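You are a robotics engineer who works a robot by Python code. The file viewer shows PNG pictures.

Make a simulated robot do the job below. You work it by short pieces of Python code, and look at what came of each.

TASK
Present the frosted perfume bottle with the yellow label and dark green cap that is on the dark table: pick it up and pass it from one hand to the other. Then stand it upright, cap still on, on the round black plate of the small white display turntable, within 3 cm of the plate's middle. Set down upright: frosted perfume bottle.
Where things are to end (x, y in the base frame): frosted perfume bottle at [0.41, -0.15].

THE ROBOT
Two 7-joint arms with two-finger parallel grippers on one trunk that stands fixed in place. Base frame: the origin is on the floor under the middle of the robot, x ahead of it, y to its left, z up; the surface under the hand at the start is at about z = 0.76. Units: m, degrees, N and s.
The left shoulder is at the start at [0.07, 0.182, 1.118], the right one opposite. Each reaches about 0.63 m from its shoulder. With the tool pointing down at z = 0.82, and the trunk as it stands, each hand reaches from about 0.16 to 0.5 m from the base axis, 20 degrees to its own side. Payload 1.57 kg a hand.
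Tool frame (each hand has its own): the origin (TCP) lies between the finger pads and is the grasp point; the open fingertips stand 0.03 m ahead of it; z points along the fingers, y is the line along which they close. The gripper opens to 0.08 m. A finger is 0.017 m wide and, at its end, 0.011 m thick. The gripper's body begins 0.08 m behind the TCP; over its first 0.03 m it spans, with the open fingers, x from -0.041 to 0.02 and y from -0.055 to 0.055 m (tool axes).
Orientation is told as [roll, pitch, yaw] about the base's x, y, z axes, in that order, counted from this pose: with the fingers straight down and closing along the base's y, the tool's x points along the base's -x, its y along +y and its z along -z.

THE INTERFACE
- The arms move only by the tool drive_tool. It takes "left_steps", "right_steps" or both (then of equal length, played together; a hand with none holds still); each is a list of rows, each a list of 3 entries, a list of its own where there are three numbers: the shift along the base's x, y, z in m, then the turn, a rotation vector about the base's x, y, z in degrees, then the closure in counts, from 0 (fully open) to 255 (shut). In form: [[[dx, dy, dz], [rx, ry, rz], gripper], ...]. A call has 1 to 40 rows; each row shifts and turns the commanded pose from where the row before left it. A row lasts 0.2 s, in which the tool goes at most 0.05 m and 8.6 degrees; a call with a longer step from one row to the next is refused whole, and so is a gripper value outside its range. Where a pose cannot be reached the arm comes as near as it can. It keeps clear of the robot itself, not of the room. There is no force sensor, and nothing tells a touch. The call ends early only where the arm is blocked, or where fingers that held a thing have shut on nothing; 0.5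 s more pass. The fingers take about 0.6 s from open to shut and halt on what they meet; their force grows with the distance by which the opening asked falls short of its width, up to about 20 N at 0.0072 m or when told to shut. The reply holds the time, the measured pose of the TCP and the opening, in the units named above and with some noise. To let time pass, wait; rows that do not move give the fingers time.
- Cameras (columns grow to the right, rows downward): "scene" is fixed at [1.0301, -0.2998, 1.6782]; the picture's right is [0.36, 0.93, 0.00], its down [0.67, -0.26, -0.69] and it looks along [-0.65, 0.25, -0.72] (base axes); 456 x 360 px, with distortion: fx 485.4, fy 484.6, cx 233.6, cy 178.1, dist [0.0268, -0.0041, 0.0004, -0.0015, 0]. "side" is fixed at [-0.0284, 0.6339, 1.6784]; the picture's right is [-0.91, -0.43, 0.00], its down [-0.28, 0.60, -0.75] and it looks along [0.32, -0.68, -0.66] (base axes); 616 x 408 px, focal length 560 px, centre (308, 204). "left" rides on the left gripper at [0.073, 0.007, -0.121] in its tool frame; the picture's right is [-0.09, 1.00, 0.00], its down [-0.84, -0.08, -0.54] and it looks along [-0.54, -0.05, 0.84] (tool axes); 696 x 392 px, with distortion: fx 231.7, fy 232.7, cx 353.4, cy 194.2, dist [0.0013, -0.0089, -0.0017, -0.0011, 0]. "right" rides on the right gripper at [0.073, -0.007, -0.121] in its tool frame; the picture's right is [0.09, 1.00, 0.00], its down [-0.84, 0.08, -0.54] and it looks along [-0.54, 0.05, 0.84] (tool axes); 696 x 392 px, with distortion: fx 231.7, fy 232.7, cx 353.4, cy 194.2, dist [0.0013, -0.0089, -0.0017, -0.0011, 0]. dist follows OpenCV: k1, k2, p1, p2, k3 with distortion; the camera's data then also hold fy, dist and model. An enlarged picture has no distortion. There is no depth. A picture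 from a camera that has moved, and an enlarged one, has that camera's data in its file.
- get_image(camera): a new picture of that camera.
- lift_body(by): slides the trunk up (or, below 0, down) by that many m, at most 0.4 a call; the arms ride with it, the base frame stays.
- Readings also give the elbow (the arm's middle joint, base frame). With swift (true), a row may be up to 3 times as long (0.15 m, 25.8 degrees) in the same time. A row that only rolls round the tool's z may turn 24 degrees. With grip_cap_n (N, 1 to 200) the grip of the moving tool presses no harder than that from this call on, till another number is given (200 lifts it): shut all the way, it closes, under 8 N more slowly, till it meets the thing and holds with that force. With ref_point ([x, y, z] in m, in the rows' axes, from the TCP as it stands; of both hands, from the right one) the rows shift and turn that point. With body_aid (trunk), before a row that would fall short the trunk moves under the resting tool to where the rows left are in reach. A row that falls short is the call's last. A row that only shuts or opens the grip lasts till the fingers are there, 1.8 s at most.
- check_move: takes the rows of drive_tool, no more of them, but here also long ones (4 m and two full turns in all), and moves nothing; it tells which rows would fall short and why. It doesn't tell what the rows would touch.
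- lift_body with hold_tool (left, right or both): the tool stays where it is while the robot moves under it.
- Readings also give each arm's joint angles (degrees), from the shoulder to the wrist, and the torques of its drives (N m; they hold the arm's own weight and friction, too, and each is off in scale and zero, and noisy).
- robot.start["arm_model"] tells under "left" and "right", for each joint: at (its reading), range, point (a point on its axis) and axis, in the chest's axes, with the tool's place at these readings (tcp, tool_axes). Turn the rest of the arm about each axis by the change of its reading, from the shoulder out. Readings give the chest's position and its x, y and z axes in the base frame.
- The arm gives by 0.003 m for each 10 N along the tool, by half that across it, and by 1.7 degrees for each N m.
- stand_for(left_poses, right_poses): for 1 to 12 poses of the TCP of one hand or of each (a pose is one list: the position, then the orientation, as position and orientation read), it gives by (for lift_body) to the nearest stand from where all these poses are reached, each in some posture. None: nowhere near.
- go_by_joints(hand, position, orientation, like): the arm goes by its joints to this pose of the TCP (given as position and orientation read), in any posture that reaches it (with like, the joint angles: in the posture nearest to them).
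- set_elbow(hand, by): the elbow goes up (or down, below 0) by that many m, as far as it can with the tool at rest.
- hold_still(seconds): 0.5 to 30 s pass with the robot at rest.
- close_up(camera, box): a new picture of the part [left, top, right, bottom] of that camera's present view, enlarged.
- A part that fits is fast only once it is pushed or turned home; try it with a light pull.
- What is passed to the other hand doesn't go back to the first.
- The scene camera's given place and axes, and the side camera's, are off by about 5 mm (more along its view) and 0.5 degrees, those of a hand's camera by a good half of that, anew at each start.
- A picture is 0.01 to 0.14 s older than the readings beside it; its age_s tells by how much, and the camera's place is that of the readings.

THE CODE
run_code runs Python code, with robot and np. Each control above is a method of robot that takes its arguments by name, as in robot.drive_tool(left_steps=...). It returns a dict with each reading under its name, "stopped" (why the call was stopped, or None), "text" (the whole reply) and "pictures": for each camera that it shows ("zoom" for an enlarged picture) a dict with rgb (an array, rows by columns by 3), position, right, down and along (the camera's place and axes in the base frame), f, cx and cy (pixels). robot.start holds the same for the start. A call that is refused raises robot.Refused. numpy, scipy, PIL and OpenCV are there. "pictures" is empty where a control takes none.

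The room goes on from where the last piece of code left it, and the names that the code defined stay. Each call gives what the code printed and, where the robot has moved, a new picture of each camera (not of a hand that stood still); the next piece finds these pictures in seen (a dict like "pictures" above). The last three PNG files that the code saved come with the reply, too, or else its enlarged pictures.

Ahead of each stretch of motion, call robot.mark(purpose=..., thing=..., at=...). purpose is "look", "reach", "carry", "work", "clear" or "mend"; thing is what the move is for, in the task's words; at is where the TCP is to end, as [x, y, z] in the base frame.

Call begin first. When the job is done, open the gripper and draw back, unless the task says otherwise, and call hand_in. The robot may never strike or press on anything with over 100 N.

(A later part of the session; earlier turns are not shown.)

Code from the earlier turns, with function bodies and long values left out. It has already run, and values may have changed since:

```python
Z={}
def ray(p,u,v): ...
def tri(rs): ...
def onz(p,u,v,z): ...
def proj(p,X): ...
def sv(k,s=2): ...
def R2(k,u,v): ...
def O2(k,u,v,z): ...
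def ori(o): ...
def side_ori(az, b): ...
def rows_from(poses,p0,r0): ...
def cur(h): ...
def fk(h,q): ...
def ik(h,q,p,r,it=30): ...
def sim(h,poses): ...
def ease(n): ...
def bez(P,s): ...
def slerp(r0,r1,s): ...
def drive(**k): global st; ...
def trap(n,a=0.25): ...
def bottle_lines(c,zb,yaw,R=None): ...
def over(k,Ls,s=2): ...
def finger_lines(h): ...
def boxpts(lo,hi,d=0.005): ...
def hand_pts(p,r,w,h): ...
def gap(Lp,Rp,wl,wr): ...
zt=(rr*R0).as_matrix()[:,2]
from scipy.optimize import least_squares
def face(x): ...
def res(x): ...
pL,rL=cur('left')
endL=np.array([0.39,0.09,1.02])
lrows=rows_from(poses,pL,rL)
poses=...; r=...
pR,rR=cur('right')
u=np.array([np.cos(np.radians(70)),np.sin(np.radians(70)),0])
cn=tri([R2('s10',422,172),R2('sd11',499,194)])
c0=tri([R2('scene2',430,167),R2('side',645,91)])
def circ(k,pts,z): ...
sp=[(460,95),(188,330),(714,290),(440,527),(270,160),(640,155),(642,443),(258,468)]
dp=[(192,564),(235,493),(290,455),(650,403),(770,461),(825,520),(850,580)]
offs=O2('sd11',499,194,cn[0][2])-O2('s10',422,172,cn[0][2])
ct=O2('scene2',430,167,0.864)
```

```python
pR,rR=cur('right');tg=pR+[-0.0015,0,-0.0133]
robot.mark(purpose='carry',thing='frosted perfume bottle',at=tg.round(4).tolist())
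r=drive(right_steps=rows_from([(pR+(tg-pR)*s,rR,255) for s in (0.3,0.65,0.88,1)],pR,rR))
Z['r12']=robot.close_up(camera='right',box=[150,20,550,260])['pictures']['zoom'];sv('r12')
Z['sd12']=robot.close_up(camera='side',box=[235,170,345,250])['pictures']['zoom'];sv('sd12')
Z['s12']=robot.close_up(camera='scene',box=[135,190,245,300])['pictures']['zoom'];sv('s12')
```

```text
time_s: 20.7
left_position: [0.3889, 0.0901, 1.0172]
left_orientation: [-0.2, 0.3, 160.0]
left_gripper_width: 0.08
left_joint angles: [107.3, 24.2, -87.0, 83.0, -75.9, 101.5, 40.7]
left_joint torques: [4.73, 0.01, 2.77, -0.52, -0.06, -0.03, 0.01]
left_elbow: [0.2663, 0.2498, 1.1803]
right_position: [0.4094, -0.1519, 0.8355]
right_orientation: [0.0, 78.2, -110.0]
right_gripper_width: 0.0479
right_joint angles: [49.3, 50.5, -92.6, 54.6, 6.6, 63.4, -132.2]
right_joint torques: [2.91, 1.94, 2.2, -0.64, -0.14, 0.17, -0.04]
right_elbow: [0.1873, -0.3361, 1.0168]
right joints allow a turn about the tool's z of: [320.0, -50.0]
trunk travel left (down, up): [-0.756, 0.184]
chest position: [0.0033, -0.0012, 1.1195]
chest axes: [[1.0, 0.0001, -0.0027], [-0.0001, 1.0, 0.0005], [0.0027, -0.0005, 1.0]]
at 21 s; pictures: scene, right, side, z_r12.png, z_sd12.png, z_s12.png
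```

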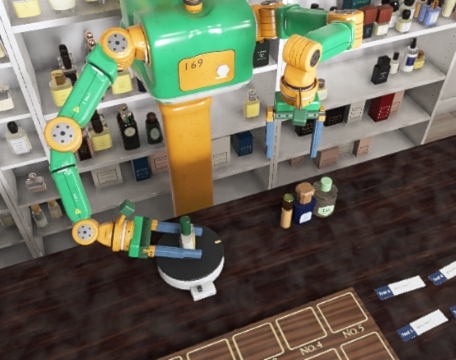

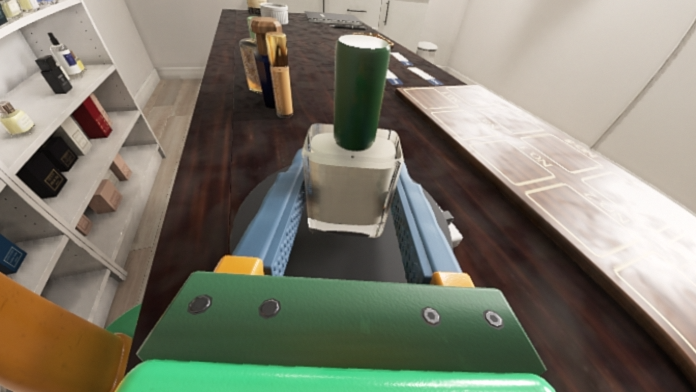

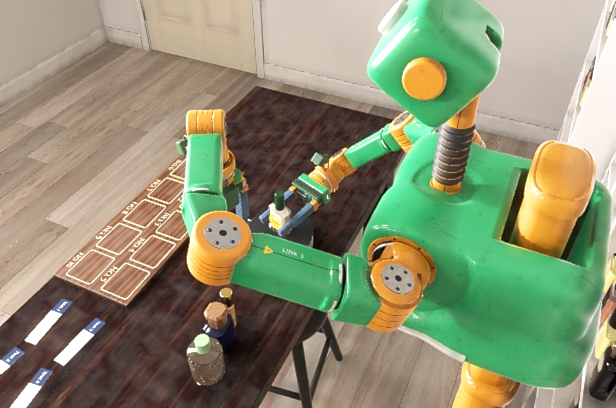

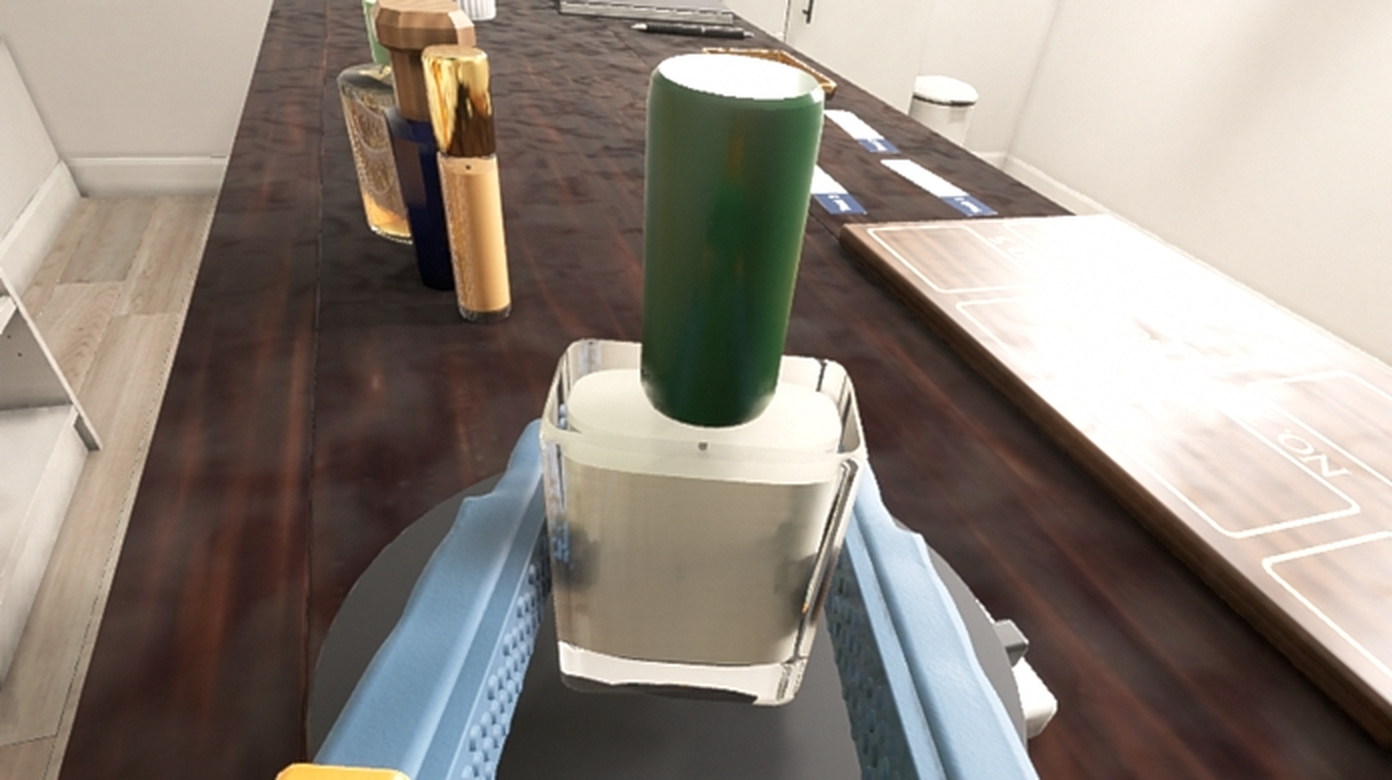

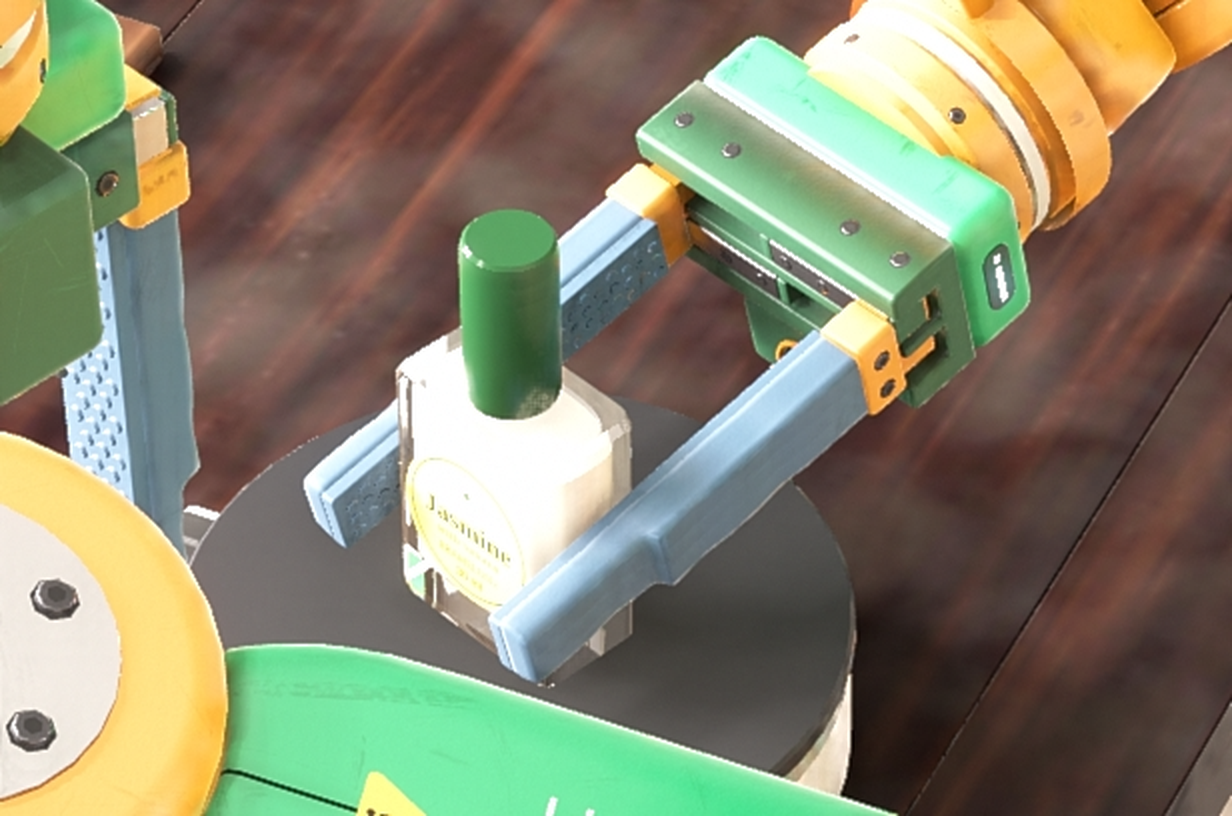

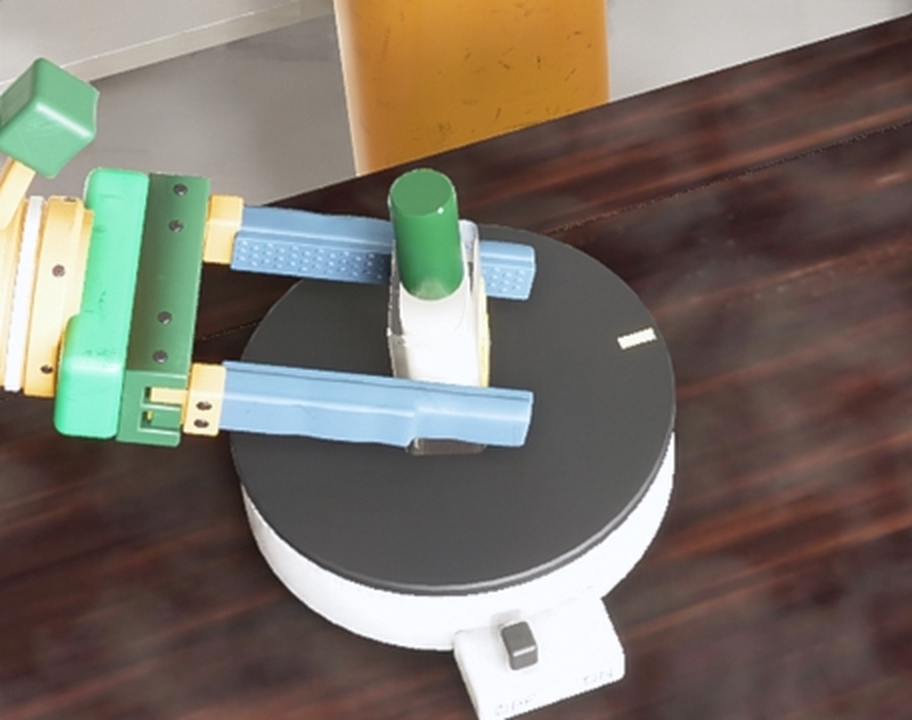

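```python
pR,rR=cur('right');endR=pR-0.115*zt+[0,0,0.06]
poses=[(pR,rR,0)]+[(bez([pR,pR-0.08*zt,endR],s),rR,0) for s in ease(8)]
rows=rows_from(poses,pR,rR)
ck=robot.check_move(right_steps=rows)['text'];print(ck)
if 'every row' in ck:
    robot.mark(purpose='clear',thing='frosted perfume bottle',at=endR.round(4).tolist())
    r=drive(right_steps=rows)
    Z['r13']=robot.close_up(camera='right',box=[200,90,500,270])['pictures']['zoom'];sv('r13')
    Z['sd13']=robot.close_up(camera='side',box=[235,170,345,250])['pictures']['zoom'];sv('sd13')
    Z['s13']=robot.close_up(camera='scene',box=[140,150,350,310])['pictures']['zoom'];sv('s13')
```

```text
every row is in reach
time_s: 23.2
left_position: [0.3891, 0.0896, 1.0171]
left_orientation: [-0.3, 0.3, 160.0]
left_gripper_width: 0.08
left_joint angles: [107.4, 24.2, -87.0, 82.7, -75.8, 101.7, 40.5]
left_joint torques: [5.24, 0.44, 2.95, 0.13, -0.04, -0.03, 0.04]
left_elbow: [0.2734, 0.2511, 1.1818]
right_position: [0.3714, -0.259, 0.919]
right_orientation: [-0.4, 78.1, -110.4]
right_gripper_width: 0.0798
right_joint angles: [60.0, 73.4, -96.2, 61.1, 3.4, 79.2, -123.5]
right_joint torques: [3.79, 2.53, 4.63, -0.65, 0.81, 0.35, 0.01]
right_elbow: [0.1386, -0.3869, 1.0773]
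right joints allow a turn about the tool's z of: [300.0, -50.0]
trunk travel left (down, up): [-0.756, 0.184]
chest position: [0.0033, -0.0016, 1.1182]
chest axes: [[1.0, 0.0, -0.0027], [0.0, 1.0, 0.0014], [0.0027, -0.0014, 1.0]]
at 23 s; pictures: scene, right, side, z_r13.png, z_sd13.png, z_s13.png
```

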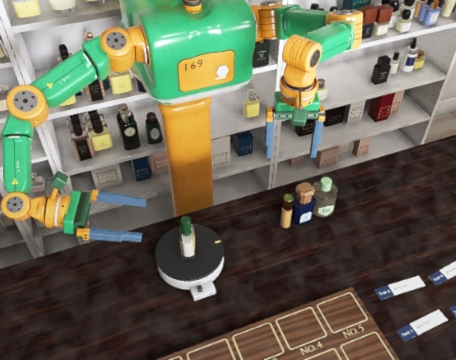

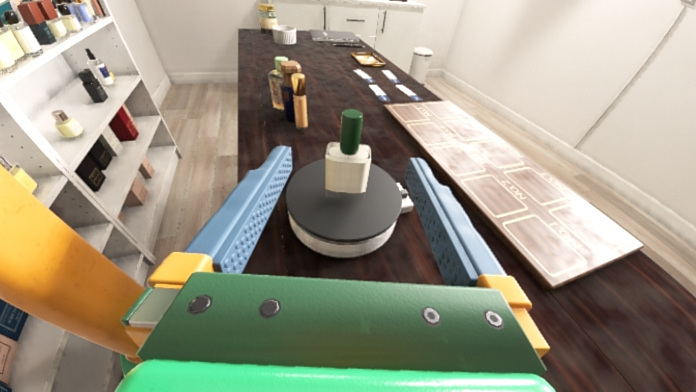

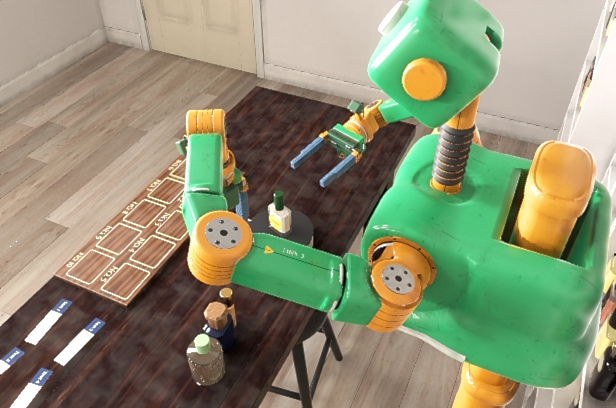

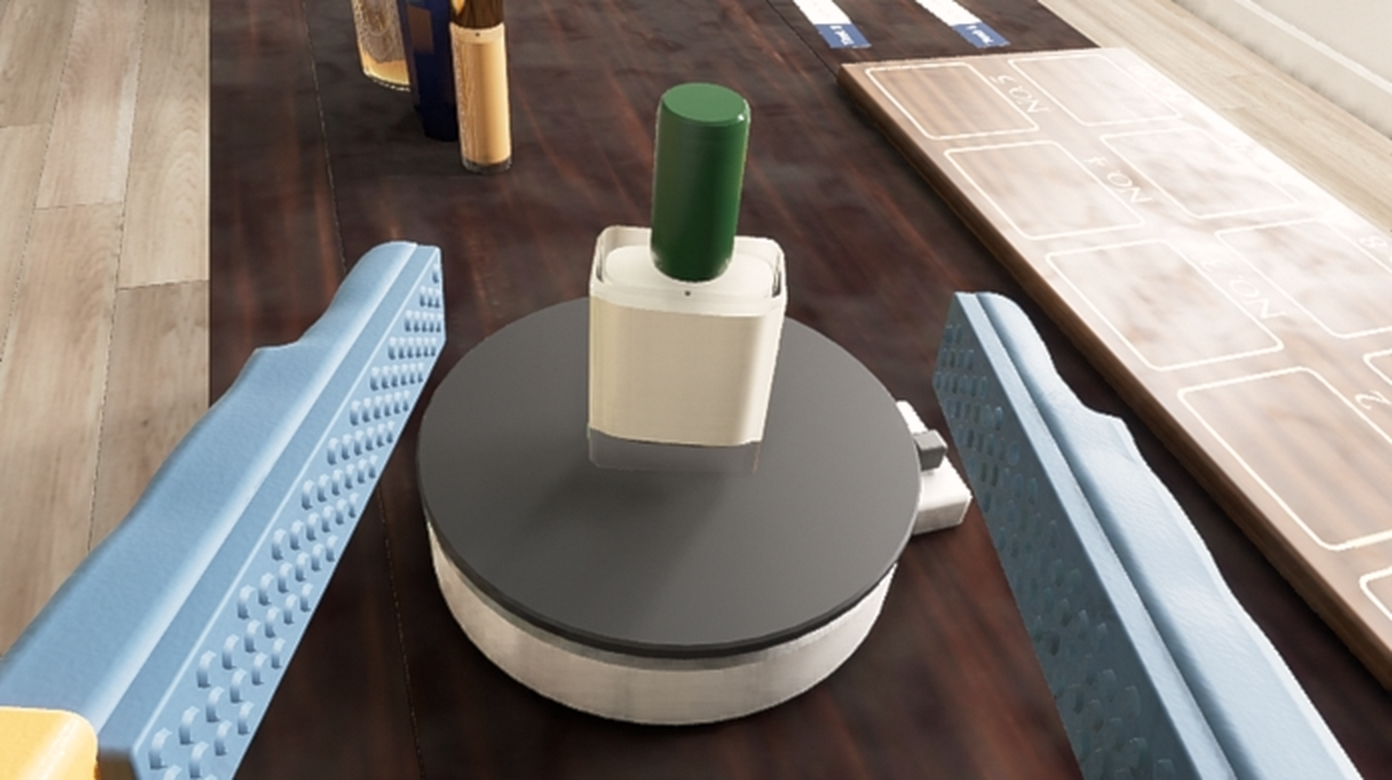

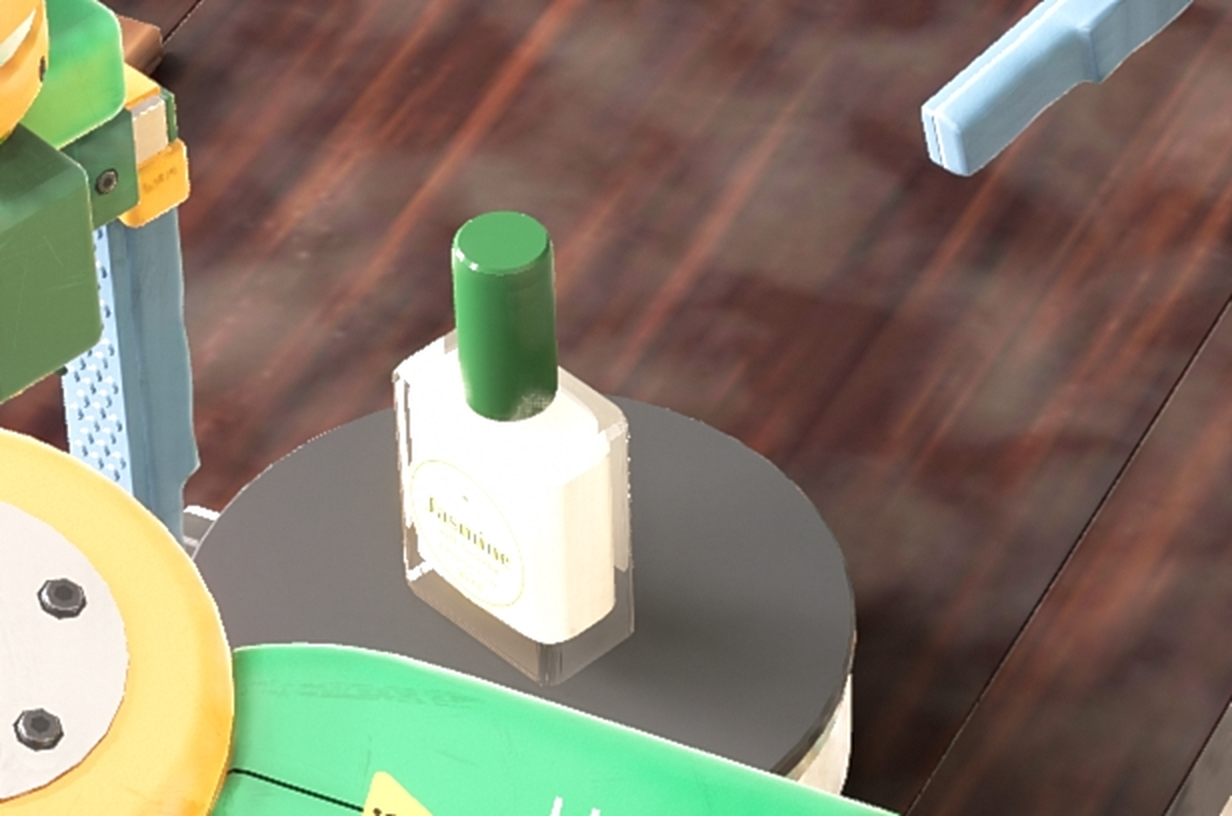

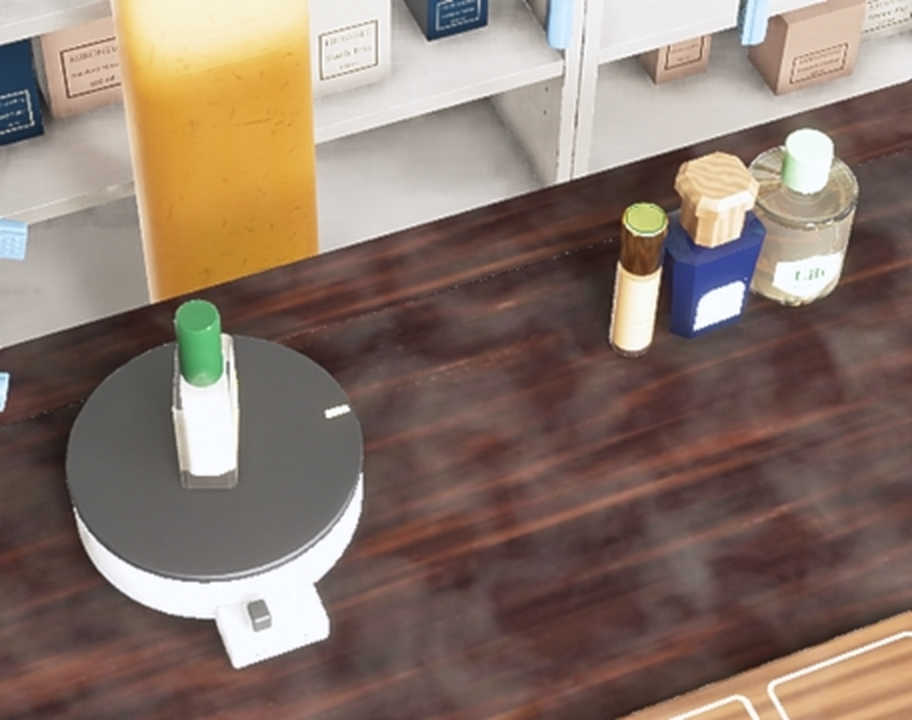

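```python
c=tri([R2('s13',198,315),R2('sd13',502,240)])[0];print(c,'offset from plate middle',c-np.r_[circ('sceneT',sp,0.7953)[0],0.7953])
print('gold',O2('s13',645,219,0.858)-O2('scene2',633,98,0.858))
print('wood',O2('s13',716,173,0.864)-onz(Z['scene'],270,97,0.864))
print('lily',O2('s13',810,145,0.857)-onz(Z['scene'],360,67,0.857))
print('switch',O2('s13',258,609,0.78)-O2('sceneT',529,582,0.78))
```

```text
[ 0.4115 -0.1615  0.9035] offset from plate middle [0.0019 0.0014 0.1082]
gold [ 0.0005 -0.0003  0.    ]
wood [-0.0025  0.0011  0.    ]
lily [-0.0004  0.0009  0.    ]
switch [ 0.0001 -0.0001  0.    ]
at 23 s; pictures: none, as the robot has not moved
```

Request:
hand_in()

```text
Handed in.
```

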